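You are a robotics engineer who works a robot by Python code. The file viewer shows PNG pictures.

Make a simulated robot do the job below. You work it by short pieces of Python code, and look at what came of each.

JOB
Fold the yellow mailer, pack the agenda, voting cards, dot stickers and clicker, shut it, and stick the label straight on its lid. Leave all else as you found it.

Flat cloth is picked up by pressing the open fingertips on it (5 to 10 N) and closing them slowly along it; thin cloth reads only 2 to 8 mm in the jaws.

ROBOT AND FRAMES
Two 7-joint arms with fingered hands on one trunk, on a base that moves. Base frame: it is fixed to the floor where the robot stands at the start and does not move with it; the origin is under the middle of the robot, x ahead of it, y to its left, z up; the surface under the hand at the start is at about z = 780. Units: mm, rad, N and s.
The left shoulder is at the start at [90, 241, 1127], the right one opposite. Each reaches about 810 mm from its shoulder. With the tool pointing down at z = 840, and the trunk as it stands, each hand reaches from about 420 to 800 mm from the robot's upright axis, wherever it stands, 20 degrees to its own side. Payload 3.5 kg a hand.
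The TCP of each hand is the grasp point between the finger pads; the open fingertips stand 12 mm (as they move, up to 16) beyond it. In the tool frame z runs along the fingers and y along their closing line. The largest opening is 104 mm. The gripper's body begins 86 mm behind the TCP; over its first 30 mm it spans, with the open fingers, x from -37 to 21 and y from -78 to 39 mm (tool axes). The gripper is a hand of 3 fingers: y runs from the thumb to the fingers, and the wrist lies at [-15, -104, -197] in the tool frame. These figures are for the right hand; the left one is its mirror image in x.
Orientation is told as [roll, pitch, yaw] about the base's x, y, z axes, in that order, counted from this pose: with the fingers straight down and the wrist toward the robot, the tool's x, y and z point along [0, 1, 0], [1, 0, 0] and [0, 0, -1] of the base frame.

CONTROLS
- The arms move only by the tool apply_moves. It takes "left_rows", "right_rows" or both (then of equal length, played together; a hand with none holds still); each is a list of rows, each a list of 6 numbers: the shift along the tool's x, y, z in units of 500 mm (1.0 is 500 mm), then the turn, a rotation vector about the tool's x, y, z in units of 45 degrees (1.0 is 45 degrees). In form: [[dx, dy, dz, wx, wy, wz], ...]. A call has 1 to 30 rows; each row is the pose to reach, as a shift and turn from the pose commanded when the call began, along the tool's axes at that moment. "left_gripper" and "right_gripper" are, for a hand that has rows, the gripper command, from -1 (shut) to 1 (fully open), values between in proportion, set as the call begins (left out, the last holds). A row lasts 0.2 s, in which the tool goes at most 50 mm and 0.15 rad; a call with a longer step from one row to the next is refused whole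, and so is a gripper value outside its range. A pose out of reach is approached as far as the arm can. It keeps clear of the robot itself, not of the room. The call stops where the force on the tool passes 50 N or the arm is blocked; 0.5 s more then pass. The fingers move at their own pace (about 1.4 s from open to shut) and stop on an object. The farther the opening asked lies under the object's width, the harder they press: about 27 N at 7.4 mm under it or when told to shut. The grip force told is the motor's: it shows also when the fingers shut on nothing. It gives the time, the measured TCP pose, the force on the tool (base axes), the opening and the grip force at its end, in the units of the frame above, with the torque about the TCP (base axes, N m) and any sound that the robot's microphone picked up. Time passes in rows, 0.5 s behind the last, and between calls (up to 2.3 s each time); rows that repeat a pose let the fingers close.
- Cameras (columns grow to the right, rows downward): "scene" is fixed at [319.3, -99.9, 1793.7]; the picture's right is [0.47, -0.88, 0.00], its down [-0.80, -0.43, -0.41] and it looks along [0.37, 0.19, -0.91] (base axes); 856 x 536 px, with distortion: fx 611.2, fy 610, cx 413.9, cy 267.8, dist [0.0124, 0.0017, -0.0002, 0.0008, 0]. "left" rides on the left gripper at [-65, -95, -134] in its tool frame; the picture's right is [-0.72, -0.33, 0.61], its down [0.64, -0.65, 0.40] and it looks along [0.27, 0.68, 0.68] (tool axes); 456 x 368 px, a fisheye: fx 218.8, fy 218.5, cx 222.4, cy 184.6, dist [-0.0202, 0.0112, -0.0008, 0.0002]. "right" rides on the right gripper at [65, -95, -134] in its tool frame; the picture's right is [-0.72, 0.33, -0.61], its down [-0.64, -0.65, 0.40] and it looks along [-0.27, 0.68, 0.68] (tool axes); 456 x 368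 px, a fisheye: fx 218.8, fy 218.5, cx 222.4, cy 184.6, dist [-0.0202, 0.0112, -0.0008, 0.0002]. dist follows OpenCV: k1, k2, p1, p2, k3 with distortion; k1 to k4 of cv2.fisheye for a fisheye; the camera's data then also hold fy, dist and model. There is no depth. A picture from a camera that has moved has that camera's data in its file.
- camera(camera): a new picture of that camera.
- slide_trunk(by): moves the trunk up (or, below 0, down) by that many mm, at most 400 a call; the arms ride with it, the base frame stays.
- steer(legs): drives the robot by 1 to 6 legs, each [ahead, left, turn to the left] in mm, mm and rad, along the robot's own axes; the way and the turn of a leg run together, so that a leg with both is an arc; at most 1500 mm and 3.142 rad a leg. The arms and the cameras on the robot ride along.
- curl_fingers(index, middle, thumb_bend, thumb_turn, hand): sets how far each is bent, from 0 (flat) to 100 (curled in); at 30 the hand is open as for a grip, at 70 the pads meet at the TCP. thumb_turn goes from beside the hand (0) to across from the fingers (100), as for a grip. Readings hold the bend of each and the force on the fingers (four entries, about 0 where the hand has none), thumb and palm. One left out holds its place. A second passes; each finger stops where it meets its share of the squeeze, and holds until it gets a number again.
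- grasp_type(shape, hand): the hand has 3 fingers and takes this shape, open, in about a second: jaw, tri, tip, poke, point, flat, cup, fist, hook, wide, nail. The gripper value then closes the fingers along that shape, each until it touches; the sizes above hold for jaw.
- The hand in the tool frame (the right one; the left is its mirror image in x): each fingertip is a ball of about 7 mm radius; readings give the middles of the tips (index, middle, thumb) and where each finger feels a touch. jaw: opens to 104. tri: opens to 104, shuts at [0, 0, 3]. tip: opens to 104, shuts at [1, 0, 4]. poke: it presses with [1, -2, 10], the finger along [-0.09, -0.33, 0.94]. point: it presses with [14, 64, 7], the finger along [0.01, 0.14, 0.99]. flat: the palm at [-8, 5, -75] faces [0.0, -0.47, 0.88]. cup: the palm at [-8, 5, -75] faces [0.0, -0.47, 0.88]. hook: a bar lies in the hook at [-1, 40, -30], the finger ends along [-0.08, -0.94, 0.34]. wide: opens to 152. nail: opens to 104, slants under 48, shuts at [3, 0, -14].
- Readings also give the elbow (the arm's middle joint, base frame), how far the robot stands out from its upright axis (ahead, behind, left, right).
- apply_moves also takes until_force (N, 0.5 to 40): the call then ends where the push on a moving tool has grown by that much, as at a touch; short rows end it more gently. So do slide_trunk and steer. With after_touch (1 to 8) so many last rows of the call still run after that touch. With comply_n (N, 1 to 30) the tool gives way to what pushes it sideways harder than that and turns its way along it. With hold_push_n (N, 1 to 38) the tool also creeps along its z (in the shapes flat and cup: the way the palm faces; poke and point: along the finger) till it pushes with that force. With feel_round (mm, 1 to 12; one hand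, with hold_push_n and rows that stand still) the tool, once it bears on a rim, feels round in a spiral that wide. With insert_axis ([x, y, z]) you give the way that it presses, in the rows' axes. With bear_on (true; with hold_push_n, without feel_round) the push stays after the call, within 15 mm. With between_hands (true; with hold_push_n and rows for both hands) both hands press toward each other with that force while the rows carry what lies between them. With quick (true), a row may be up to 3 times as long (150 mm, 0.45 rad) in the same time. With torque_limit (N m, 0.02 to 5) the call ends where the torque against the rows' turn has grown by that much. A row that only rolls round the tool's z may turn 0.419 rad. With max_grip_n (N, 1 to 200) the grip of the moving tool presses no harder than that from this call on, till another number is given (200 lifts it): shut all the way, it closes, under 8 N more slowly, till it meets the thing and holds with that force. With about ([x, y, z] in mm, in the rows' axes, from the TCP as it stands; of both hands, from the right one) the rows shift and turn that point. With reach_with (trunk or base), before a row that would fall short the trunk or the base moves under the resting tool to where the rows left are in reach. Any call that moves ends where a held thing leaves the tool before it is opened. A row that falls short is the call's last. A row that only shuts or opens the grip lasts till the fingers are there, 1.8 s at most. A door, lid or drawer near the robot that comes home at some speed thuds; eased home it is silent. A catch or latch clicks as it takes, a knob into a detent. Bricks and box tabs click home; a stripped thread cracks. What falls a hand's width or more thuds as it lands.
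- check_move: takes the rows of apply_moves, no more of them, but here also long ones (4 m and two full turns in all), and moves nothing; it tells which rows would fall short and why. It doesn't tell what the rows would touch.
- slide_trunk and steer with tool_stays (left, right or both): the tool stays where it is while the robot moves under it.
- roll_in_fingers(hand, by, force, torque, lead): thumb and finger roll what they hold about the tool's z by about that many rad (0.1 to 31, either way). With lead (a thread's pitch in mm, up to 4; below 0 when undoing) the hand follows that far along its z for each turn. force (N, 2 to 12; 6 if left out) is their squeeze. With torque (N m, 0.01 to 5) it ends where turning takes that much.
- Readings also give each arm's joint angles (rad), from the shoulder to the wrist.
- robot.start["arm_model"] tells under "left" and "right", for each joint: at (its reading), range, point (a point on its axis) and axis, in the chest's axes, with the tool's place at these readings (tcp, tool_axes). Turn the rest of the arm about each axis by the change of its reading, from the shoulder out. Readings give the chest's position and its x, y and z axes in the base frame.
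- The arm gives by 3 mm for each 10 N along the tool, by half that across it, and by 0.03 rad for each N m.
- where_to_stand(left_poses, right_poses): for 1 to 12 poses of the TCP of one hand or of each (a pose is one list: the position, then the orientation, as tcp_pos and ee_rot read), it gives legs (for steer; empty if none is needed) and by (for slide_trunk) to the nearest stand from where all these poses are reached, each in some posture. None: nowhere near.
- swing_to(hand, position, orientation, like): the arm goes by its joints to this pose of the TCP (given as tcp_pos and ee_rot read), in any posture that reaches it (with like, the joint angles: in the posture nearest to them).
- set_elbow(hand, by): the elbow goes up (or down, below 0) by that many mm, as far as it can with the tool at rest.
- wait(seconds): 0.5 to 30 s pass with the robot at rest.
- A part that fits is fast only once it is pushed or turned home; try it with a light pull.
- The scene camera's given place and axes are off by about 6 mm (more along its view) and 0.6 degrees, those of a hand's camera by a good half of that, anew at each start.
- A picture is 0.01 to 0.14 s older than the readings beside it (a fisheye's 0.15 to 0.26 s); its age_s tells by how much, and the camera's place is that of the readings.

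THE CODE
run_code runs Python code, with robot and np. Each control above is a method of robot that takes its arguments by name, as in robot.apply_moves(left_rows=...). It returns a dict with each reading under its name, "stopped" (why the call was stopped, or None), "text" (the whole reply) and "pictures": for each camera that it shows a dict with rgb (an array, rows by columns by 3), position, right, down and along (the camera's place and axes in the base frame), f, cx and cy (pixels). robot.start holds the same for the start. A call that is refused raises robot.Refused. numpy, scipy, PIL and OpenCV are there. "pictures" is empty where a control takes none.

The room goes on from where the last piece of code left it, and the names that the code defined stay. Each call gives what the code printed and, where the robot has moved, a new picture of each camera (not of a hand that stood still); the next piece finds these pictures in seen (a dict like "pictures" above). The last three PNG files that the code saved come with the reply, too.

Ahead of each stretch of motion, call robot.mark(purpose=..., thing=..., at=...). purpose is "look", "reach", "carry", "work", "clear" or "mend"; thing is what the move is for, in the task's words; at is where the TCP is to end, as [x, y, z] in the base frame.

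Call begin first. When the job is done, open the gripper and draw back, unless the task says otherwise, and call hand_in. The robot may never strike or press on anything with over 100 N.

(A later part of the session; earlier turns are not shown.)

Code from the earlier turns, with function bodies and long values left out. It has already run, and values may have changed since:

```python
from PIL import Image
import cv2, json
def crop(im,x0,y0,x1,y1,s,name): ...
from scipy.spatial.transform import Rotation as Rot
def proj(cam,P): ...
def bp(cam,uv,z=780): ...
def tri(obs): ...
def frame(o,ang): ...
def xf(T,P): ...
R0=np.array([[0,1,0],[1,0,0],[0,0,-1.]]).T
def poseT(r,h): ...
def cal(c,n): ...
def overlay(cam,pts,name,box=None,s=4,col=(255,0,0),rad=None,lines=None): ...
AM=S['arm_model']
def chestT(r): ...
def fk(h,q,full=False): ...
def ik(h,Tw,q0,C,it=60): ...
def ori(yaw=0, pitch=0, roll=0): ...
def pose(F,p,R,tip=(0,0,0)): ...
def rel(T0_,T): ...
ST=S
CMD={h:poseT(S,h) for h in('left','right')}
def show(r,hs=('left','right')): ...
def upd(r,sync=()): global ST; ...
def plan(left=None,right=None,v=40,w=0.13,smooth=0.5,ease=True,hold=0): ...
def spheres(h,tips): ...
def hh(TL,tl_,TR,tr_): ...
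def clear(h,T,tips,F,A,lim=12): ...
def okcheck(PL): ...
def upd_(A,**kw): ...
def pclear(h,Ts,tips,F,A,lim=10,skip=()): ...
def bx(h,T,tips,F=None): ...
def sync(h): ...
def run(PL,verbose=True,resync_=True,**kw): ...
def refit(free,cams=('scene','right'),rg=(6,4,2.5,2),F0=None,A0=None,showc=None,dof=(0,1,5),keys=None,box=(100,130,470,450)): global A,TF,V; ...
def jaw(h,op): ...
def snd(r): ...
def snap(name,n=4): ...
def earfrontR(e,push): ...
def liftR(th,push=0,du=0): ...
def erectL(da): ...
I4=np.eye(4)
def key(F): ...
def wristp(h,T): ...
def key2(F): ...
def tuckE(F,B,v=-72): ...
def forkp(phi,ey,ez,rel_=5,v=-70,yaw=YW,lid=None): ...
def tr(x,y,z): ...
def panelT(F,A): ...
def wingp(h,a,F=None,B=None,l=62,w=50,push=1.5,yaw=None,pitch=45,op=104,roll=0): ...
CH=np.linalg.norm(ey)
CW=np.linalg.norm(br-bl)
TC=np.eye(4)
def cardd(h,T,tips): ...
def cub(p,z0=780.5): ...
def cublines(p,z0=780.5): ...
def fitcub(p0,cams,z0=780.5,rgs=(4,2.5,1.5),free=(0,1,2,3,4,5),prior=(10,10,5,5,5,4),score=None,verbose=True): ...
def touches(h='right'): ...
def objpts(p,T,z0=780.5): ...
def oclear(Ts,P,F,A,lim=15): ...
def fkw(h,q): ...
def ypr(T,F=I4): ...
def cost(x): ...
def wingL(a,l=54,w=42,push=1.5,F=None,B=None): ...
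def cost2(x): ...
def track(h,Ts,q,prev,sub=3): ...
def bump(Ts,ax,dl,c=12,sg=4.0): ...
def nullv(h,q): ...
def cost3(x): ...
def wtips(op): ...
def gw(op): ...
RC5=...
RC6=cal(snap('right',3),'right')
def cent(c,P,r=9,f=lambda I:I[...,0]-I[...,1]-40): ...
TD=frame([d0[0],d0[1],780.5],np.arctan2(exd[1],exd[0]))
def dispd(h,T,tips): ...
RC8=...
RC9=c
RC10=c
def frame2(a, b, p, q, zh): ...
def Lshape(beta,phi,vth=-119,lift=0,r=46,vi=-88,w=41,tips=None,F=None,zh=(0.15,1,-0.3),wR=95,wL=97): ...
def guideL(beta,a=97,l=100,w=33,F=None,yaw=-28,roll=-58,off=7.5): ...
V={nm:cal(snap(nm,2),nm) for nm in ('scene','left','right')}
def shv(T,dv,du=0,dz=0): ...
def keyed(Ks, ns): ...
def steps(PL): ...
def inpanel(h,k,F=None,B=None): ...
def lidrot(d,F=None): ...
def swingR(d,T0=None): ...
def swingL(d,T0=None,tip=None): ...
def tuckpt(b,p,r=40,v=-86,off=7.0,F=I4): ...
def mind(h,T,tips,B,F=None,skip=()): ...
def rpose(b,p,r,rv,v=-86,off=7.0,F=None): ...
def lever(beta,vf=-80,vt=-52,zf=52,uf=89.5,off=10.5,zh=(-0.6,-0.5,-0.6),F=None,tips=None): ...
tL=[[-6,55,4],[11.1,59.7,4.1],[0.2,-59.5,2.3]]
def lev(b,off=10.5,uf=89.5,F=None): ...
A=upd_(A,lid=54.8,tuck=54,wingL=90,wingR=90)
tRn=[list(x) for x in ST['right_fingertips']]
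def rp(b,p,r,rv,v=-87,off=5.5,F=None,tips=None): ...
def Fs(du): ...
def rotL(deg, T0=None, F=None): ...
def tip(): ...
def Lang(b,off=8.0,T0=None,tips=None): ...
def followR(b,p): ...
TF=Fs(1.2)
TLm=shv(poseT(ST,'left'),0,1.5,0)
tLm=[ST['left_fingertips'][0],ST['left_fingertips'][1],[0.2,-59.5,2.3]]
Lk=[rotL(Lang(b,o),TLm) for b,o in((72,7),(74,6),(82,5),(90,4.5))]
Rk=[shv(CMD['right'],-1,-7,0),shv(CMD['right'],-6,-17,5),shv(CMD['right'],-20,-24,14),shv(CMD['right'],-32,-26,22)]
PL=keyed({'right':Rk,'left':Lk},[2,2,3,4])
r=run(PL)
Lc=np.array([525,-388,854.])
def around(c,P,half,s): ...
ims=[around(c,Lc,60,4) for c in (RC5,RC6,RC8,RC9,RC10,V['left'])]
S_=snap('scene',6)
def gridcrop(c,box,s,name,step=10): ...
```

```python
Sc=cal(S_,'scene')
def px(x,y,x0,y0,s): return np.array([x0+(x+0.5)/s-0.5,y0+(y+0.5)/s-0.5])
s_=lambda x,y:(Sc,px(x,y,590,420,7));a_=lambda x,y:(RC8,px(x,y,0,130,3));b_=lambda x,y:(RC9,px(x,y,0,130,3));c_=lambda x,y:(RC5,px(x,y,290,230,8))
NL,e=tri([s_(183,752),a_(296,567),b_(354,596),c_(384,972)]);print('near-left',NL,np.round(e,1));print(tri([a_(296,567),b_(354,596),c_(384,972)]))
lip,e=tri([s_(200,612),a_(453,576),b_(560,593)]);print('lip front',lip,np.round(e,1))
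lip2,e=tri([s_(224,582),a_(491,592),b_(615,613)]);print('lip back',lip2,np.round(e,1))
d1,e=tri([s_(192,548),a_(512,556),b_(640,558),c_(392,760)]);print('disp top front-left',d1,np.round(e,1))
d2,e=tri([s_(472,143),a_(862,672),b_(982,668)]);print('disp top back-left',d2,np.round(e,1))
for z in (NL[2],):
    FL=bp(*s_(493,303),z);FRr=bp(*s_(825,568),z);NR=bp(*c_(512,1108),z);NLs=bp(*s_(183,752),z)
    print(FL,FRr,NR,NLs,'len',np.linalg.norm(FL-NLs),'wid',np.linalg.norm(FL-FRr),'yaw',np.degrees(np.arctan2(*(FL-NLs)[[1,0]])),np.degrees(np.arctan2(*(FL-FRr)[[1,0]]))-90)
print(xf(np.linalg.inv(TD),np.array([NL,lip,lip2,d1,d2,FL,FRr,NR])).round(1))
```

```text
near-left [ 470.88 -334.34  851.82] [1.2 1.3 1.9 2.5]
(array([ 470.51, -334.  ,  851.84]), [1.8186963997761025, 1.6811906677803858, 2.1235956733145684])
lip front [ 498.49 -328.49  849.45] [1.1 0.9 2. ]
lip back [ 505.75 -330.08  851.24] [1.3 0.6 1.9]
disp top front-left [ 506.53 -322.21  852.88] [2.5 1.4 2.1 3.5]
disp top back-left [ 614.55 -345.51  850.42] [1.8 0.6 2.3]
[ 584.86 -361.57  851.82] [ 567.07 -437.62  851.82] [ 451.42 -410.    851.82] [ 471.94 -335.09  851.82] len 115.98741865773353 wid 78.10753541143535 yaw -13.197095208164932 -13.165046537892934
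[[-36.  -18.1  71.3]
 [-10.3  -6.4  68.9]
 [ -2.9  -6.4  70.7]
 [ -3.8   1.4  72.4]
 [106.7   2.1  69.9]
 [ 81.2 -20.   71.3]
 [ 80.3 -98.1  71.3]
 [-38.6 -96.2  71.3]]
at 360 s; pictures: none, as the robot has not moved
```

```python
CH_=chestT(ST)
LB=frame([519,-386,852],np.radians(-13.2));print(xf(LB,[[-58.5,39,0],[58.5,39,0],[58.5,-39,0],[-58.5,-39,0]]).round(1))
PG=73
Tg=pose(LB,[-58.5+9,0,0],ori(0,PG,0));Tpg=pose(LB,[-58.5-40,0,8],ori(0,PG,0))
Tpl=pose(TF,[-50,-20,73.5+20],ori(0,63,0))
def sols(h,T,n=60,seed=0):
    rg=np.array(AM[h]['range']);R_=np.random.default_rng(seed);out=[]
    for _ in range(n):
        q,ep,er,pts=ik(h,T,rg[:,0]+(rg[:,1]-rg[:,0])*R_.uniform(.15,.85,7),CH_,100)
        if ep<1 and er<0.01: out.append(np.r_[q,pts[3]])
    out=np.array(out);return out[np.lexsort((out[:,2],out[:,5]>0))]
np.set_printoptions(linewidth=200)
for T in (Tg,Tpl):
    print(T[:3,3].round(),wristp('right',T).round());s=sols('right',T,40);print(s[::2].round(2))
print(clear('right',Tg,jaw('right',36),TF,A,30),dispd('right',Tg,jaw('right',36)),clear('right',Tpl,jaw('right',2),TF,A,30))
```

```text
[[ 471.  -334.7  852. ]
 [ 584.9 -361.4  852. ]
 [ 567.  -437.3  852. ]
 [ 453.1 -410.6  852. ]]
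[ 471. -375.  852.] [ 254. -339.  810.]
[[   0.99    1.47   -2.33    1.28   -1.25   -1.83   -2.93  242.76 -251.33 1075.25]
 [  -0.66    0.85    0.43    1.28   -2.39   -1.06   -2.74   97.87 -182.21  980.83]
 [  -0.59    0.76    0.52    1.28   -2.58   -0.99   -2.64   94.33 -166.28  961.08]
 [  -0.11    0.37    1.1     1.28    2.49   -1.02   -1.92  157.68  -81.67  861.52]
 [   0.46    0.28    1.73    1.28    1.63   -1.54   -1.63  295.72  -65.72  851.05]
 [   0.7     0.35    2.      1.28    1.29   -1.8    -1.66  349.21  -85.38  878.71]
 [   2.71    2.55   -2.42    1.28    0.13    0.92    0.76  101.25 -132.35  919.86]
 [   0.81    1.48   -2.12    1.28    1.86    1.8     0.2   237.42 -251.41 1074.96]
 [   0.6     1.49   -1.89    1.28    1.83    1.78    0.2   232.42 -251.38 1074.63]
 [   0.23    1.5    -1.47    1.28    1.79    1.75    0.19  224.98 -251.13 1073.79]
 [  -0.81    1.15    0.11    1.28    1.25    1.34    0.21  135.57 -225.4  1036.28]
 [  -0.64    0.84    0.44    1.28    0.72    1.05    0.42   96.97 -179.42  977.32]
 [  -0.34    0.51    0.84    1.28   -0.13    0.92    0.92  113.76 -113.83  897.98]
 [  -0.15    0.39    1.05    1.28   -0.57    1.      1.18  148.78  -86.36  866.6 ]
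 [  -0.1     0.36    1.11    1.28   -0.67    1.03    1.24  160.19  -80.59  860.29]
 [   0.      0.32    1.22    1.28   -0.86    1.11    1.33  183.27  -71.78  850.99]
 [   0.64    0.32    1.93    1.28   -1.76    1.73    1.49  336.35  -78.66  869.62]]
[608. 246. 876.] [385. 265. 873.]
[[  0.87   0.27  -1.72   1.98  -1.14  -1.87   1.48 411.91 -12.84 888.03]
 [  0.65   0.28  -1.51   1.98  -1.29  -1.67   1.41 363.12 -13.31 858.24]
 [  0.27   0.18  -1.13   1.98  -1.53  -1.26   1.34 264.61  17.14 825.27]
 [  0.13   0.1   -1.     1.98  -1.63  -1.09   1.34 226.32  40.22 822.27]
 [  0.09   0.08  -0.96   1.98  -1.65  -1.04   1.34 217.35  46.83 822.52]
 [ -0.13  -0.11  -0.75   1.98  -1.88  -0.74   1.42 160.25 102.46 836.22]
 [ -0.21  -0.2   -0.67   1.98  -2.03  -0.61   1.5  141.14 129.94 848.49]
 [  0.69   0.28  -1.54   1.98   1.87   1.7   -1.73 370.75 -13.97 862.24]
 [  0.12   0.1   -0.99   1.98   1.51   1.08  -1.8  225.92  40.59 822.27]
 [ -0.21  -0.2   -0.67   1.98   1.11   0.61  -1.64 141.25 129.81 848.42]
 [ -0.24  -0.24  -0.65   1.98   1.06   0.57  -1.6  135.84 139.18 853.26]
 [ -0.27  -0.28  -0.61   1.98   0.97   0.52  -1.54 129.18 152.04 860.47]
 [ -0.28  -0.3   -0.6    1.98   0.93   0.5   -1.51 127.06 156.86 863.29]
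 [ -0.32  -0.35  -0.57   1.98   0.82   0.45  -1.42 121.77 169.97 871.43]]
[] ('index', 18, 'index', 9) ['front-thumb 4', 'lid-thumb 1', 'tuck-thumb 5']
at 360 s; pictures: none, as the robot has not moved
```

```python
def p6(T):
    e=Rot.from_matrix(T[:3,:3]@R0.T).as_euler('xyz');return [float(x) for x in np.r_[T[:3,3],e]]
print(p6(poseT(ST,'right')),ST['right_ee_rot'])
Tpl=pose(TF,[-50,-20,73.5+22],ori(0,63,0))
print(robot.where_to_stand(right_poses=[p6(Tg),p6(Tpg)])['text'])
print(robot.where_to_stand(right_poses=[p6(Tpl)])['text'])
print(robot.where_to_stand(right_poses=[p6(Tpl),p6(Tg),p6(shv(Tpl,0,-45,0)),p6(shv(Tpl,-100,-20,50))])['text'])
for T in (Tpl,shv(Tpl,0,-45,0),Tpg): print(robot.check_move(right_rows=[rel(CMD['right'],T)])['text'][:900])
```

```text
[575.9, 133.7, 928.8, -1.3640000000000003, 0.5939999999999999, 2.372] [-1.364, 0.594, 2.372]
legs: []
by: -100.0
legs: []
by: 0.0
legs: [[-150.0, 0.0, 0.0]]
by: -100.0
right hand would fall short: row 1 (row 1: the arm would meet the robot's body; short by 39.0 mm and 0.785 rad; another posture of the arm reaches the last pose; with reach_with the robot looks for a place from which the rows are in reach)
right fingertips at the last pose, as now bent (base frame): [[631.0, 248.0, 915.0], [629.0, 231.0, 915.0], [591.0, 248.0, 838.0]]
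right hand would fall short: row 1 (row 1: the arm would meet the robot's body; short by 45.0 mm and 0.873 rad; the last pose is in reach with the trunk moved by 50.0 mm; with reach_with the robot looks for a place from which the rows are in reach)
right fingertips at the last pose, as now bent (base frame): [[587.0, 254.0, 915.0], [584.0, 238.0, 915.0], [546.0, 255.0, 838.0]]
every row is in reach
right fingertips at the last pose, as now bent (base frame): [[440.0, -362.0, 900.0], [437.0, -378.0, 900.0], [413.0, -362.0, 817.0]]
at 360 s; pictures: scene
```

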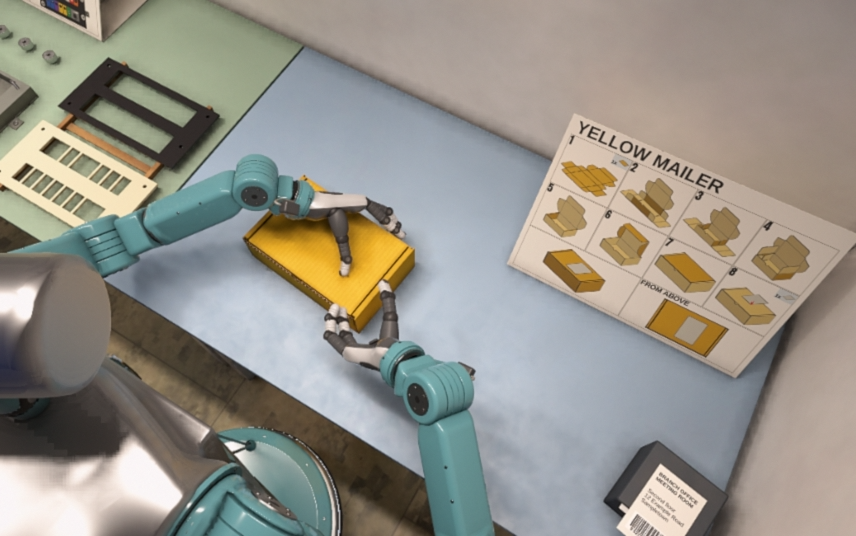

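```python
Tpin=pose(TF,[42,-20,73.5+8],ori(-55,15,0))
Rs=[Tpl,shv(Tpl,0,-45,0),shv(Tpl,-100,-20,50)]
for dx,dy in ((-100,0),(-130,0),(-150,0),(-130,-60),(-160,-60),(-150,-100)):
    E=tr(-dx,-dy,0)
    o=[robot.where_to_stand(**{k:[p6(E@T) for T in Ts]})['text'].replace('\n',' ') for k,Ts in(('right_poses',Rs),('right_poses',[Tg,Tpg]),('left_poses',[Tpin]))]
    print(dx,dy,o,'dist',[round(np.linalg.norm(wristp(h,E@T)-xf(CH_,np.array(AM[h]['point'][1])))) for h,T in(('right',Tpl),('right',Tg),('left',Tpin))])
```

```text
-100 0 ['legs: [] by: 0.0', 'legs: [] by: -100.0', 'legs: [[75.0, 0.0, 0.0]] by: 0.0'] dist [417, 513, 525]
-130 0 ['legs: [] by: 0.0', 'legs: [] by: -100.0', 'legs: [[75.0, -75.0, 0.0]] by: 0.0'] dist [435, 521, 553]
-150 0 ['legs: [] by: 0.0', 'legs: [] by: -100.0', 'legs: [[150.0, 0.0, 0.0]] by: 0.0'] dist [449, 527, 572]
-130 -60 ['legs: [[0.0, 75.0, 0.0]] by: 0.0', 'legs: [] by: -100.0', 'legs: [[75.0, 0.0, 0.0]] by: 0.0'] dist [468, 478, 540]
-160 -60 ['legs: [[0.0, 75.0, 0.0]] by: 0.0', 'legs: [] by: -100.0', 'legs: [[150.0, 0.0, 0.0]] by: 0.0'] dist [487, 489, 569]
-150 -100 ['legs: [[0.0, 75.0, 0.0]] by: 0.0', 'legs: [] by: 0.0', 'legs: [[150.0, 0.0, 0.0]] by: 0.0'] dist [505, 459, 554]
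at 360 s; pictures: scene
```

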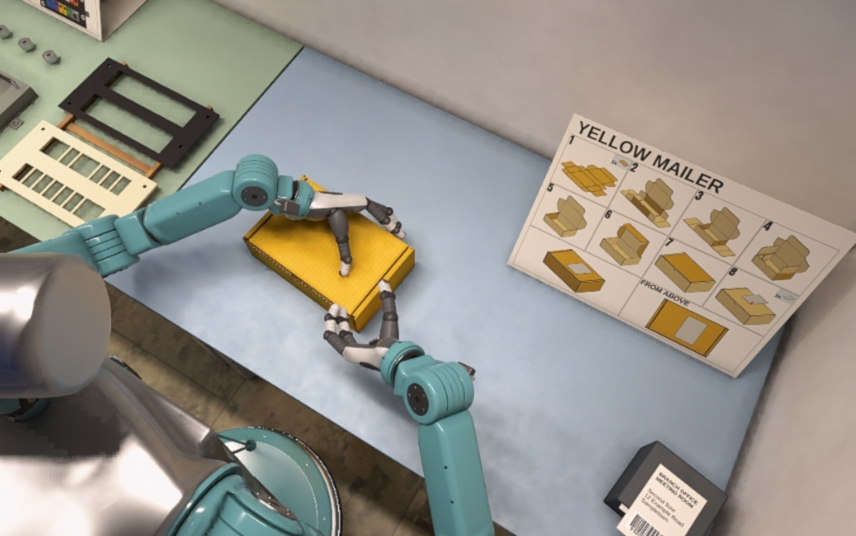

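```python
CH0=chestT(ST);CH_=tr(-110,4.6,0)@CH0
Tsw=pose(LB,[-58.5-75,15,45],ori(0,66,0))
q0=np.array(ST['right_joint angles']);q1,ep,er,pts=ik('right',Tsw,[-0.34,0.51,0.84,1.28,-0.13,0.92,0.92],CH_);print(Tsw[:3,3].round(),q1.round(2),ep,pts[3].round())
for seed in ([0.0,0.6,0.3,1.5,0.3,1.0,0.5],[-0.3,0.8,0.4,1.5,0.7,1.0,0.4]):
    q,ep,er,pts=ik('right',Tsw,seed,CH_);print(q.round(2),pts[3].round())
q1=q
for f in np.linspace(0,1,11):
    q=q0+(q1-q0)*f;T,pts,_=fk('right',q,True);T=CH_@T;P,Rr,N=spheres('right',tRn);W=xf(T,P)
    print(round(f,1),T[:3,3].round(),ypr(T),'elbow',xf(CH_,pts[3]).round(),'minz',(W[:,2]-Rr).min().round(),'miny',(W[:,1]-Rr).min().round(),clear('right',T,tRn,TF,A,30),dispd('right',T,tRn))
CH_=CH0
Lw=pose(TF,[70,135,150],ori(-45,15,-10))
W=[shv(CMD['left'],3,3,18),shv(CMD['left'],50,10,50),Lw]
PL=plan(left=W,v=35);print(steps(PL),okcheck(PL),pclear('left',PL['left'],tL,TF,A,15));print(track('left',PL['left'],np.array(ST['left_joint angles']),CMD['left'],2).round(2)[::2])
```

```text
[ 392. -341.  897.] [-0.49  0.53  0.85  1.66 -0.15  0.54  1.02] 0.025718533327894675 [ -28. -113.  921.]
[-0.68  0.68  0.74  1.66  0.4   0.57  0.59] [ -42. -146.  966.]
[-0.81  0.79  0.68  1.66  0.73  0.66  0.36] [ -42. -169.  999.]
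0.0 [466. 139. 928.] [136.0, -34.0, -78.0] elbow [ 155. -184.  938.] minz 893.0 miny -92.0 [] ('cam', 284, 'cam', 286)
0.1 [507.  92. 911.] [117.0, -20.0, -75.0] elbow [ 135. -183.  934.] minz 884.0 miny -115.0 [] ('cam', 254, 'cam', 252)
0.2 [534.  36. 892.] [99.0, -8.0, -70.0] elbow [ 115. -181.  932.] minz 869.0 miny -140.0 [] ('cam', 239, 'cam', 234)
0.3 [548. -24. 874.] [82.0, 4.0, -64.0] elbow [  94. -180.  932.] minz 844.0 miny -167.0 [] ('wrist', 226, 'wrist', 214)
0.4 [549. -85. 858.] [65.0, 15.0, -58.0] elbow [  72. -178.  935.] minz 825.0 miny -194.0 [] ('thumb', 195, 'wrist', 189)
0.5 [ 540. -145.  848.] [50.0, 26.0, -52.0] elbow [  51. -177.  940.] minz 812.0 miny -223.0 [] ('thumb', 141, 'thumb', 161)
0.6 [ 522. -201.  844.] [35.0, 35.0, -45.0] elbow [  31. -175.  947.] minz 804.0 miny -251.0 ['table-thumb 29'] ('thumb', 95, 'thumb', 114)
0.7 [ 496. -251.  847.] [23.0, 45.0, -37.0] elbow [  11. -173.  957.] minz 804.0 miny -280.0 ['table-thumb 27'] ('thumb', 65, 'thumb', 73)
0.8 [ 465. -292.  859.] [11.0, 53.0, -28.0] elbow [  -8. -172.  969.] minz 810.0 miny -308.0 [] ('middle', 42, 'middle', 45)
0.9 [ 430. -322.  876.] [-1.0, 61.0, -16.0] elbow [ -26. -170.  983.] minz 822.0 miny -340.0 [] ('index', 70, 'middle', 47)
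1.0 [ 392. -341.  897.] [-13.0, 66.0, -0.0] elbow [ -42. -169.  999.] minz 826.0 miny -362.0 [] ('middle', 112, 'thumb', 77)
left 11 every row is in reach
{'left': [31.45, 0.12]} True {'back-middle': (7.0, 0.05), 'lid-middle': (9.0, 0.05)}
[[ 0.9   0.2  -0.76  1.57  0.98 -1.03  0.84  0.07]
 [ 0.96  0.3  -0.69  1.61  1.09 -1.11  0.78  0.  ]
 [ 1.02  0.38 -0.68  1.61  1.18 -1.13  0.52  0.14]
 [ 1.06  0.45 -0.67  1.6   1.26 -1.16  0.25  0.13]
 [ 1.1   0.52 -0.66  1.59  1.32 -1.18 -0.03  0.13]
 [ 1.12  0.57 -0.65  1.58  1.37 -1.19 -0.24  0.04]]
at 360 s; pictures: scene
```

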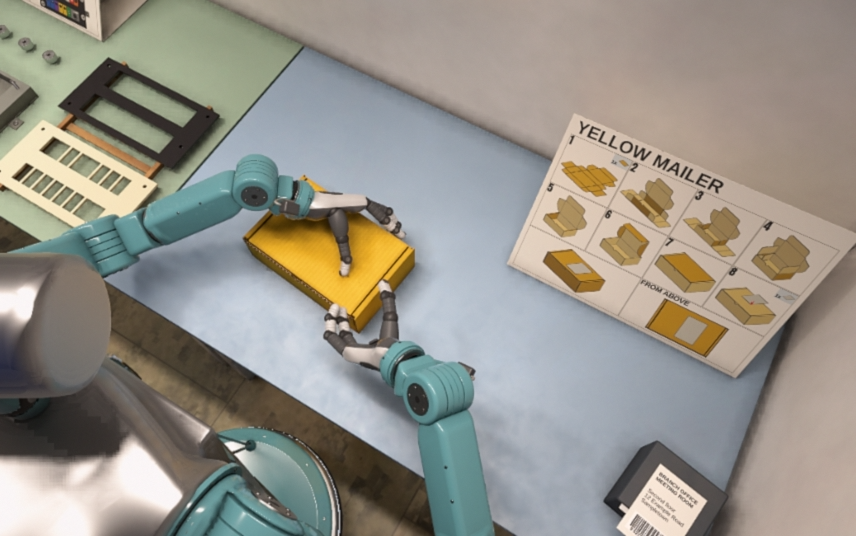

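```python
Lp=shv(rotL(1.2),0,1,-2.5)
robot.mark(purpose='work',thing='lid of the yellow mailer',at=[float(x) for x in Lp[:3,3]])
r=run(keyed({'left':[Lp,Lp]},[3,1]));touches('left');print(snd(r))
refit(['lid'],cams=('scene','left','right'),showc=());print(bx('left',poseT(ST,'left'),ST['left_fingertips']))
if A['lid']>88.5:
    W=[shv(CMD['left'],3,4,20),shv(CMD['left'],50,10,52),Lw]
    Rw=np.eye(4);Rw[:3,:3]=ori(100,-8,-70);Rw[:3,3]=[590,20,985]
    PL=plan(left=W,right=[shv(CMD['right'],-25,-5,20),Rw],v=35);print(steps(PL),pclear('right',PL['right'],tRn,TF,A,25))
    if okcheck(PL):
        robot.mark(purpose='clear',thing='lid of the yellow mailer',at=[float(x) for x in Lw[:3,3]])
        r=run(PL);print(snd(r))
        refit(['lid'],cams=('scene','left','right'),box=(180,120,500,390))
```

```text
t 360.5 stopped: None sound: []
  left [684.2 180.7 853.3] [-51.34   5.56 -19.71] F [1.7, 0.4, 5.3] open 101.0 g 0.0 ff [0.0, 0.0, 0.1, 0.0, 5.1, 0.0] q [ 0.88  0.19 -0.77  1.54  0.96 -0.98  0.81]
tips [[-5.5, 56.7, 2.8], [11.4, 59.1, 3.8], [-0.9, -64.0, -1.4]] z [850.3 836.4 861.1] touch [None, None, [4.0, -62.6, 2.1]] [None, None, 854.9] [31.0, 30.0, 14.0, 96.0]
['t: 360.5']
fit [660.3 257.6 783.    0.    0.   -9. ] {'lid': (np.float64(90.5), 0.3)} n [389, 142, 338] med 0.79
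[[90.0, -88.0, 67.0], [93.0, -79.0, 53.0], [-27.0, -60.0, 78.0]]
{'left': [31.06, 0.12], 'right': [19.87, 0.09]} {}
left 11 every row is in reach
right 11 every row is in reach
t 363.1 stopped: None sound: []
  left [750.8 381.7 932.8] [ -9.97 -15.07 -54.09] F [-0.9, 0.3, 0.4] open 103.1 g 0.2 ff [0.0, 0.0, 0.1, 0.0, 0.0, 0.0] q [ 1.11  0.57 -0.64  1.57  1.37 -1.19 -0.25]
  right [589.6  19.5 985.9] [-70.13   7.85  99.98] F [-0.2, -0.2, -0.5] open 73.1 g 0.0 ff [0.0, 0.1, 0.0, 0.0, 0.0, 0.0] q [-0.12  0.96  0.45  2.46  1.57 -0.88 -1.8 ]
['t: 363.1']
fit [661.1 258.9 783.    0.    0.   -9. ] {'lid': (np.float64(90.9), 0.2)} n [473, 325, 454] med 0.94
at 363 s; pictures: scene, right, left, s.png, l.png, r.png
```

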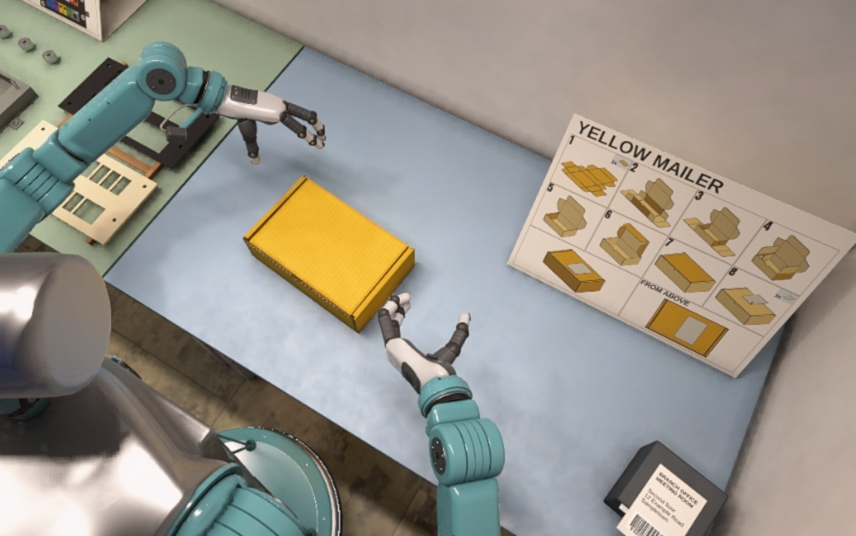

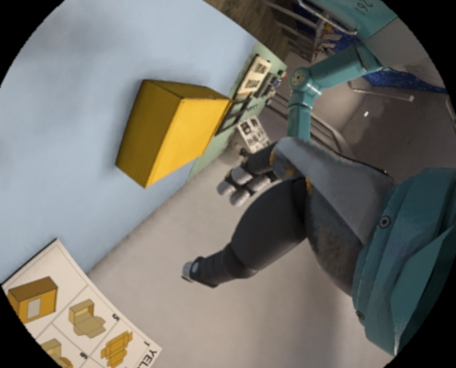

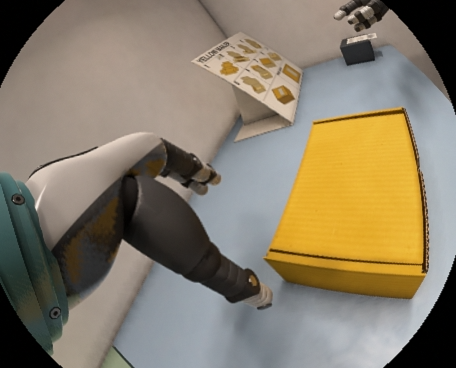

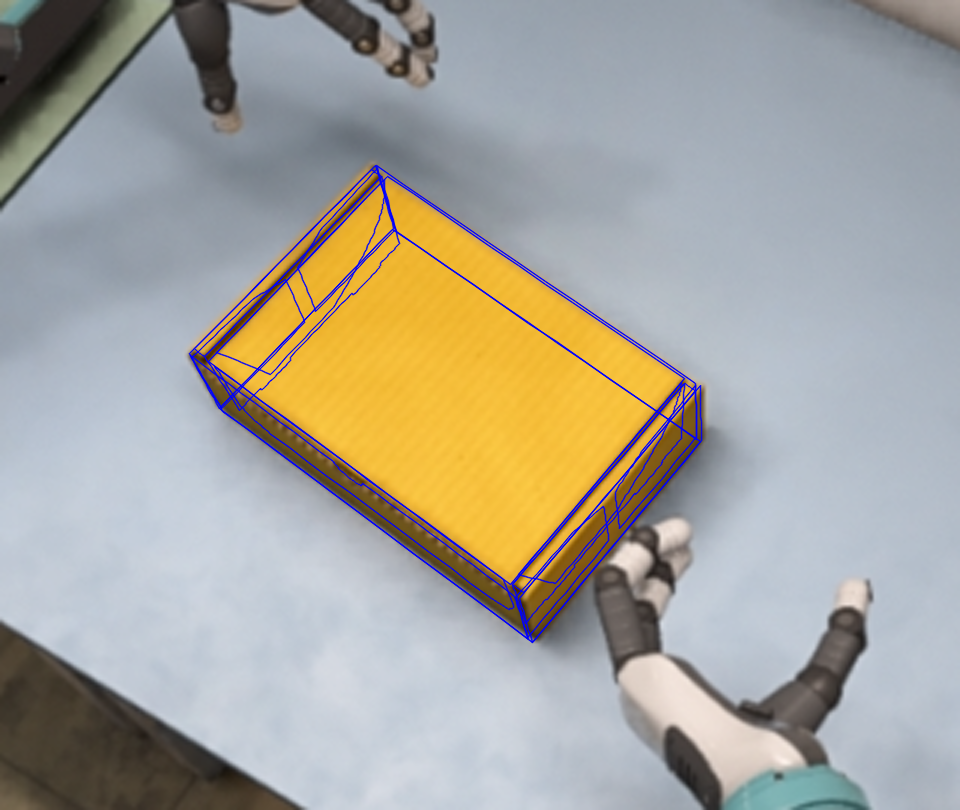

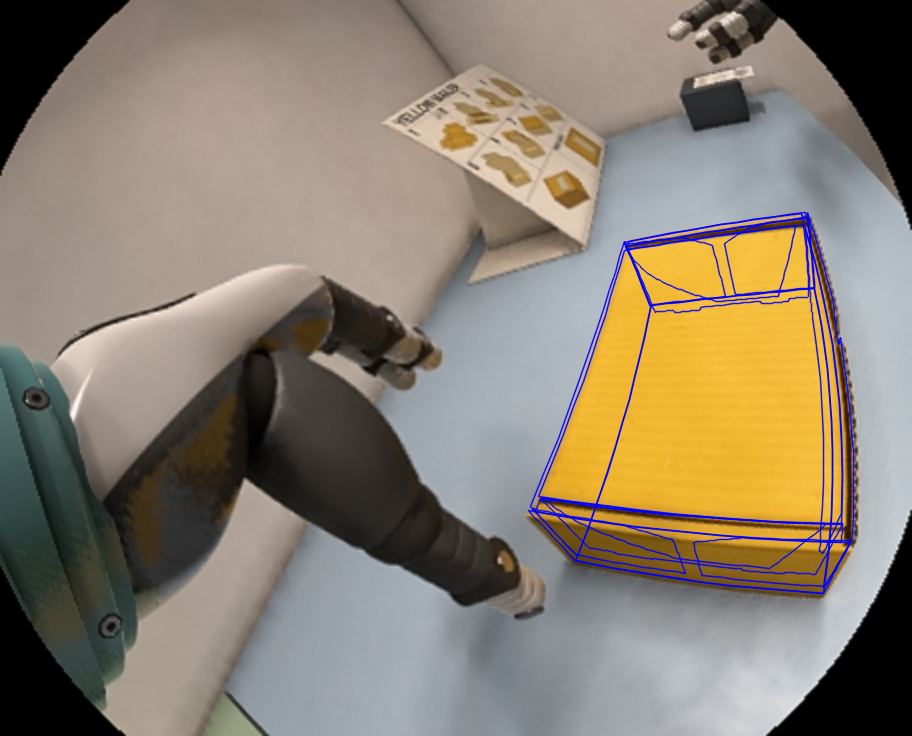

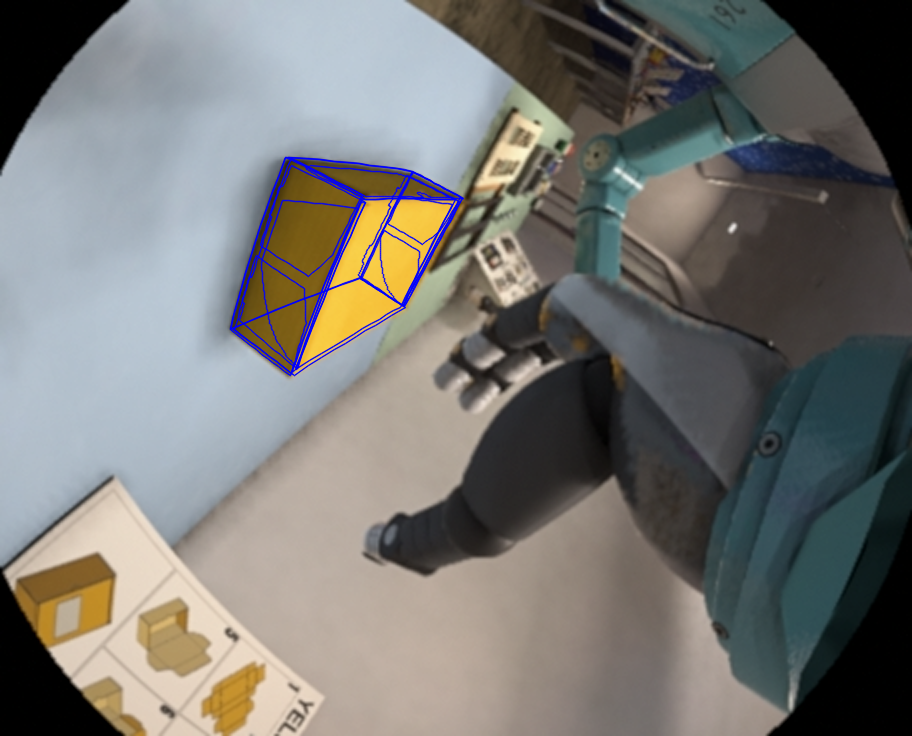

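```python
S_=cal(snap('scene',8),'scene')
def rect(c,T,x0,x1,y0,y1,s):
    xs=x0+np.arange(int((x1-x0)*s))/s;ys=y1-np.arange(int((y1-y0)*s))/s;X,Y=np.meshgrid(xs,ys)
    uv=proj(c,xf(T,np.stack([X,Y,0*X],-1).reshape(-1,3))).reshape(X.shape+(2,)).astype(np.float32)
    return cv2.remap(np.ascontiguousarray(c['rgb']),uv[...,0],uv[...,1],cv2.INTER_CUBIC)
print(CW,CH,TC.round(2))
Image.fromarray(rect(S_,TC,0,CW,0,CH*0.66,3.5)).save('a.png')
Image.fromarray(np.hstack([rect(c,TC,CW*0.5,CW,0,CH*0.33,4) for c in (S_,RC8)])).save('b.png')
```

```text
423.4891742046247 330.13537806651846 [[ -0.02   0.37  -0.93 808.25]
 [ -1.    -0.01   0.02 -25.44]
 [ -0.     0.93   0.37 780.5 ]
 [  0.     0.     0.     1.  ]]
at 363 s; pictures: a.png, b.png
```

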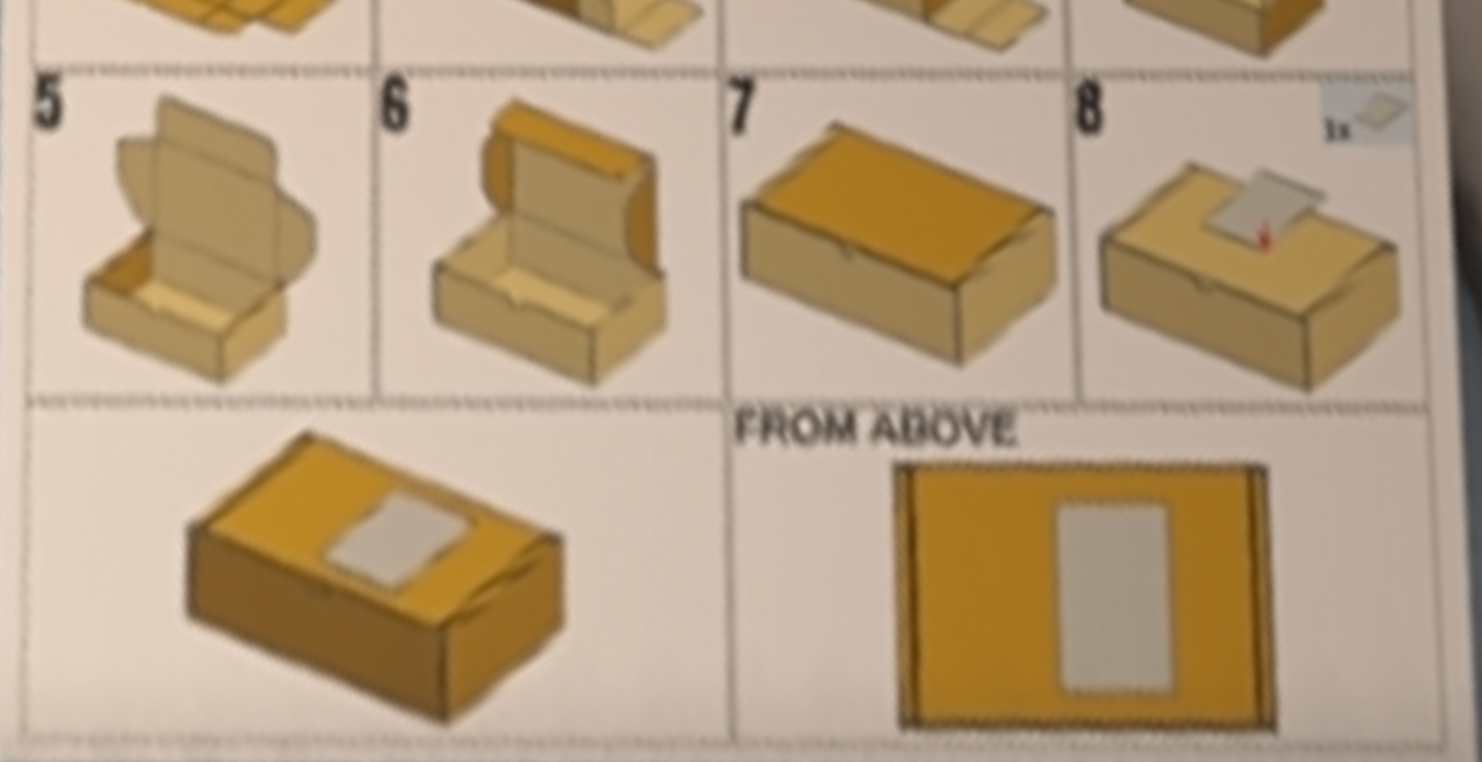

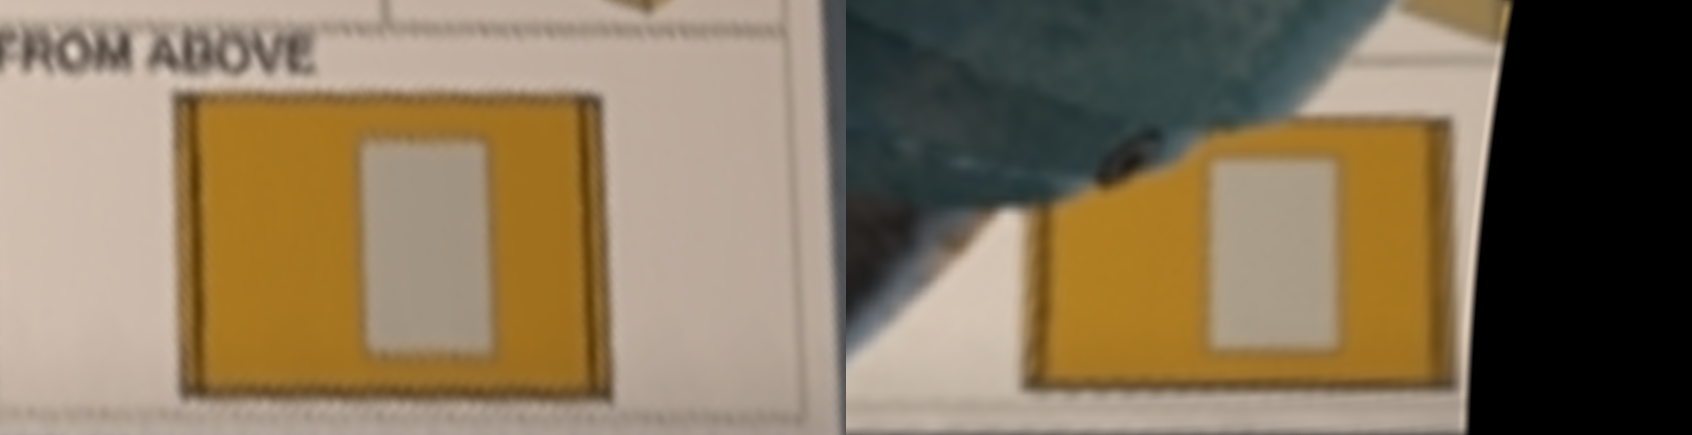

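```python
robot.mark(purpose='reach',thing='label',at=[float(x) for x in Tpg[:3,3]])
r=upd(robot.steer(legs=[[-110,0,0]]));show(r);print(r['robot x, y, heading'],r['chest position'],r['right_elbow'],r['left_elbow'])
sync('left');sync('right');CH_=chestT(ST)
Tsw=pose(LB,[-58.5-70,12,35],ori(0,70,0))
q0=np.array(ST['right_joint angles'])
for seed in ([-0.34,0.51,0.84,1.28,-0.13,0.92,0.92],[0.0,0.6,0.3,1.5,0.3,1.0,0.5]):
    q1,ep,er,pts=ik('right',Tsw,seed,CH_);print(q1.round(2),pts[3].round())
    for f in np.linspace(0,1,9):
        q=q0+(q1-q0)*f;T,pts,_=fk('right',q,True);T=CH_@T;P,Rr,N=spheres('right',tRn);W=xf(T,P)
        print('  ',round(f,1),T[:3,3].round(),ypr(T),'elbow',xf(CH_,pts[3]).round(),'minz',(W[:,2]-Rr).min().round(),'miny',(W[:,1]-Rr).min().round(),clear('right',T,tRn,TF,A,30),dispd('right',T,tRn))
rows=[rel(CMD['right'],T) for T in (Tsw,Tg,tr(-60,20,60)@Tg,shv(Tpl,-150,-30,50),shv(Tpl,0,0,40),Tpl)]
print(robot.check_move(right_rows=rows)['text'][:600])
```

```text
t 364.6 stopped: None sound: []
  left [640.2 385.7 932.5] [-10.08 -15.07 -54.09] F [-0.4, 0.3, 1.5] open 103.1 g 0.1 ff [0.1, 0.1, 0.0, 0.0, 0.1, 0.0] q [ 1.11  0.56 -0.64  1.57  1.37 -1.19 -0.25]
  right [480.   24.2 986.8] [-70.13   7.85  99.98] F [-0.5, 0.1, 0.3] open 73.1 g 0.1 ff [0.0, 0.0, 0.1, 0.0, 0.1, 0.0] q [-0.12  0.96  0.45  2.46  1.57 -0.88 -1.8 ]
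[43.6, 294.3, -0.041] [113.5, 292.7, 1128.5] [89.3, -202.4, 959.4] [371.4, 670.2, 982.8]
[-0.4   0.51  0.82  1.56 -0.15  0.65  0.96] [ -10. -108.  904.]
   0.0 [480.  24. 986.] [100.0, -8.0, -70.0] elbow [  87. -201.  962.] minz 963.0 miny -153.0 [] ('cam', 282, 'cam', 269)
   0.1 [524. -55. 990.] [78.0, 7.0, -69.0] elbow [  77. -192.  951.] minz 944.0 miny -185.0 [] ('thumb', 254, 'cam', 246)
   0.2 [ 543. -136.  991.] [60.0, 22.0, -66.0] elbow [  65. -182.  940.] minz 927.0 miny -218.0 [] ('thumb', 187, 'thumb', 201)
   0.4 [ 542. -211.  990.] [44.0, 36.0, -62.0] elbow [  54. -171.  931.] minz 913.0 miny -250.0 [] ('thumb', 133, 'thumb', 145)
   0.5 [ 525. -273.  986.] [33.0, 49.0, -57.0] elbow [  42. -160.  923.] minz 899.0 miny -298.0 [] ('thumb', 97, 'thumb', 102)
   0.6 [ 498. -318.  977.] [24.0, 60.0, -51.0] elbow [  29. -147.  917.] minz 884.0 miny -336.0 [] ('thumb', 81, 'thumb', 75)
   0.8 [ 467. -344.  959.] [16.0, 68.0, -42.0] elbow [  16. -135.  911.] minz 864.0 miny -358.0 [] ('thumb', 73, 'thumb', 55)
   0.9 [ 433. -352.  930.] [4.0, 72.0, -25.0] elbow [   3. -121.  907.] minz 833.0 miny -369.0 [] ('thumb', 77, 'thumb', 42)
   1.0 [ 397. -345.  887.] [-13.0, 70.0, -0.0] elbow [ -10. -108.  904.] minz 801.0 miny -366.0 [] ('middle', 105, 'thumb', 70)
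[-0.58  0.67  0.68  1.56  0.39  0.68  0.57] [ -28. -144.  949.]
   0.0 [480.  24. 986.] [100.0, -8.0, -70.0] elbow [  87. -201.  962.] minz 963.0 miny -153.0 [] ('cam', 282, 'cam', 269)
   0.1 [517. -41. 979.] [81.0, 7.0, -67.0] elbow [  74. -195.  956.] minz 938.0 miny -182.0 [] ('thumb', 261, 'cam', 248)
   0.2 [ 537. -110.  968.] [64.0, 20.0, -62.0] elbow [  61. -189.  951.] minz 916.0 miny -212.0 [] ('thumb', 195, 'thumb', 211)
   0.4 [ 540. -176.  956.] [48.0, 33.0, -57.0] elbow [  47. -182.  947.] minz 896.0 miny -242.0 [] ('thumb', 135, 'thumb', 150)
   0.5 [ 529. -236.  943.] [34.0, 44.0, -50.0] elbow [  33. -175.  945.] minz 878.0 miny -272.0 [] ('thumb', 83, 'thumb', 96)
   0.6 [ 507. -285.  931.] [22.0, 54.0, -42.0] elbow [  18. -167.  944.] minz 861.0 miny -304.0 [] ('thumb', 47, 'thumb', 50)
   0.8 [ 475. -320.  919.] [11.0, 62.0, -32.0] elbow [   3. -160.  944.] minz 846.0 miny -334.0 [] ('thumb', 48, 'thumb', 19)
   0.9 [ 438. -340.  905.] [-0.0, 68.0, -18.0] elbow [ -13. -152.  946.] minz 825.0 miny -358.0 [] ('thumb', 72, 'thumb', 32)
   1.0 [ 397. -345.  887.] [-13.0, 70.0, -0.0] elbow [ -28. -144.  949.] minz 801.0 miny -366.0 [] ('middle', 105, 'thumb', 70)
every row is in reach
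right fingertips at the last pose, as now bent (base frame): [[631.0, 248.0, 915.0], [629.0, 231.0, 915.0], [591.0, 248.0, 838.0]]
at 365 s; pictures: scene, right, left
```

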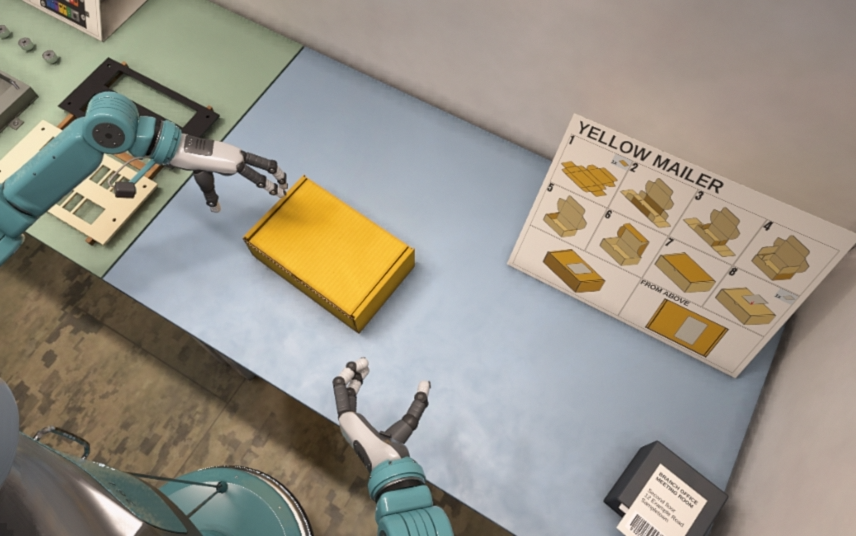

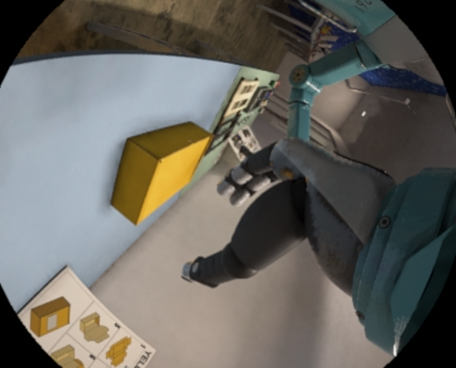

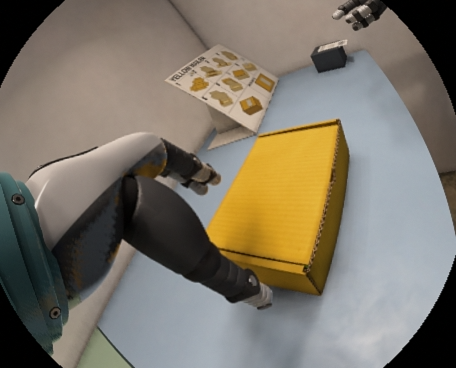

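```python
PL=plan(right=[Tsw],v=40,w=0.13);print(len(PL['right']));print(track('right',PL['right'],q0,CMD['right'],2).round(2))
Tsw2=pose(LB,[-58.5-95,45,50],ori(3,66,-6))
for seed in ([-0.34,0.51,0.84,1.28,-0.13,0.92,0.92],[-0.45,0.6,0.7,1.6,0.1,0.6,0.7],[0.0,0.6,0.3,1.5,0.3,1.0,0.5]):
    q1,ep,er,pts=ik('right',Tsw2,seed,CH_);print(Tsw2[:3,3].round(),q1.round(2),pts[3].round())
    o=[]
    for f in np.linspace(0,1,21):
        q=q0+(q1-q0)*f;T=fkw('right',q);d=dispd('right',T,tRn);P,Rr,N=spheres('right',tRn);o.append((min(d[1],d[3]),(xf(T,P)[:,2]-Rr).min(),T[0,3]))
    o=np.array(o);print(o[:,0].min(),o[:,1].min().round(),o[:,2].max().round())
```

```text
16
[[-0.17  0.89  0.51  2.44  1.62 -0.89 -1.86  0.  ]
 [-0.24  0.77  0.6   2.39  1.73 -0.9  -1.96  0.01]
 [-0.28  0.67  0.66  2.34  1.83 -0.91 -2.05  0.  ]
 [-0.3   0.58  0.72  2.28  1.92 -0.93 -2.1   0.  ]
 [-0.3   0.51  0.76  2.21  2.01 -0.95 -2.14  0.  ]
 [-0.3   0.45  0.8   2.14  2.08 -0.97 -2.16  0.  ]
 [-0.29  0.41  0.83  2.07  2.14 -0.98 -2.16  0.  ]
 [-0.28  0.37  0.86  2.    2.2  -0.98 -2.15  0.  ]
 [-0.26  0.35  0.89  1.93  2.25 -0.98 -2.13  0.  ]
 [-0.25  0.33  0.91  1.87  2.29 -0.97 -2.1   0.  ]
 [-0.23  0.32  0.94  1.81  2.33 -0.95 -2.06  0.  ]
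 [-0.22  0.32  0.96  1.75  2.37 -0.92 -2.01  0.  ]
 [-0.21  0.32  0.97  1.69  2.4  -0.88 -1.96  0.  ]
 [-0.2   0.33  0.99  1.64  2.42 -0.84 -1.9   0.  ]
 [-0.19  0.35  1.    1.59  2.45 -0.78 -1.84  0.  ]
 [-0.19  0.36  1.    1.56  2.46 -0.75 -1.81  0.05]]
[ 380. -307.  902.] [-0.55  0.41  0.86  1.85 -0.18  0.45  0.95] [-50. -81. 915.]
64.0 831.0 530.0
[ 380. -307.  902.] [-0.63  0.47  0.81  1.85  0.12  0.44  0.7 ] [-60. -97. 935.]
58.0 831.0 527.0
[ 380. -307.  902.] [-0.71  0.54  0.77  1.85  0.4   0.47  0.48] [ -66. -114.  955.]
58.0 831.0 524.0
at 365 s; pictures: none, as the robot has not moved
```

```python
route=[Tpg,Tg,pose(LB,[-58.5-50,5,35],ori(0,72,0)),pose(I4,[430,-230,930],ori(-8,66,0)),pose(I4,[500,20,940],ori(-5,62,0)),shv(Tpl,-80,-30,55),shv(Tpl,0,-3,35),Tpl,shv(Tpl,0,-45,0)]
for q in (np.array([-0.19,0.36,1.,1.56,2.46,-0.75,-1.81]),np.array([-0.4,0.51,0.82,1.56,-0.15,0.65,0.96])):
    qq=track('right',route,q,Tsw,10)
    for x in qq: print(x.round(2),xf(CH_,fk('right',x[:7],True)[1][3]).round())
    print()
```

```text
[-0.02  0.39  0.97  1.31  2.48 -0.88 -1.95  0.1 ] [ 74. -85. 858.]
[ 0.13  0.46  0.9   1.15  2.45 -0.89 -2.01  0.06] [ 116. -101.  863.]
[-0.11  0.39  0.98  1.47  2.47 -0.79 -1.85  0.08] [ 52. -82. 862.]
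[-0.4   0.32  0.82  2.06  2.34 -0.38 -1.61  0.  ] [-23. -59. 883.]
[-0.24  0.53 -0.15  2.49  2.21  0.59 -1.93  0.13] [ 31. -94. 875.]
[ 0.13  0.05 -0.61  2.16  1.87  0.75 -2.12  0.  ] [125.  53. 822.]
[ 0.26 -0.13 -0.69  1.84  1.66  0.78 -1.96  0.  ] [166. 107. 830.]
[ 0.27 -0.09 -0.7   1.73  1.56  0.8  -1.78  0.03] [167.  96. 828.]
[ 0.15 -0.07 -0.77  1.84  1.5   0.84 -1.8   0.03] [132.  92. 825.]

[-0.21  0.54  0.75  1.31 -0.16  0.79  0.89  0.09] [  36. -118.  889.]
[-0.04  0.6   0.65  1.15 -0.18  0.79  0.86  0.07] [  82. -132.  887.]
[-0.31  0.54  0.79  1.47 -0.15  0.68  0.94  0.08] [  13. -116.  898.]
[-0.54  0.46  0.74  2.06 -0.19  0.29  0.99  0.  ] [-44. -92. 917.]
[-0.27  0.22 -0.    2.49 -0.51 -0.36  0.66  0.13] [ 14.  -9. 849.]
[-0.09 -0.36 -0.35  2.16 -1.21 -0.28  0.69  0.01] [ 76. 169. 850.]
[ 0.1  -0.37 -0.48  1.84 -1.71 -0.47  1.2   0.  ] [125. 173. 847.]
[ 0.13 -0.28 -0.51  1.73 -1.81 -0.55  1.41  0.06] [133. 149. 838.]
[ 0.   -0.25 -0.6   1.84 -1.87 -0.59  1.41  0.03] [ 95. 144. 837.]
at 365 s; pictures: none, as the robot has not moved
```

```python
Tpg=pose(LB,[-58.5-35,0,4],ori(0,PG,0))
PL=plan(right=[pose(LB,[-58.5-72,25,30],ori(2,69,-3)),Tpg],v=40,w=0.13,smooth=0.8)
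print(steps(PL),min(min(dispd('right',T,tRn)[1::2]) for T in PL['right']),pclear('right',PL['right'],tRn,TF,A,30))
if okcheck(PL):
    robot.mark(purpose='reach',thing='label',at=[float(x) for x in Tpg[:3,3]])
    r=run(PL,right_gripper=gw(36));touches('right')
    RL1=cal(snap('right',4),'right');S_=cal(snap('scene',3),'scene')
    LP=[(-58.5,39,0),(58.5,39,0),(58.5,-39,0),(-58.5,-39,0),(-58.5,39,0)]
    overlay(RL1,[],'r.png',None,3,col=(255,0,0),lines=[xf(LB,LP)])
```

```text
{'right': [31.48, 0.13]} 31 {'table-thumb': (26.0, 1.0)}
right 17 every row is in reach
t 368.4 stopped: None sound: []
  right [ 428.4 -363.1  858.4] [  0.29 -73.11 -13.64] F [-0.1, -0.2, 0.5] open 35.4 g 0.1 ff [0.0, 0.0, 0.0, 0.1, 0.0, 0.0] q [ 0.    0.39  0.97  1.29  2.46 -0.89 -1.95]
tips [[7.1, 25.3, 4.0], [-10.7, 25.1, 4.1], [-0.4, -26.3, 2.9]] z [881.5 881.2 832.4] touch [None, None, None] [None, None, None] [56.0, 56.0, 56.0, 100.0]
at 368 s; pictures: scene, right, r.png
```

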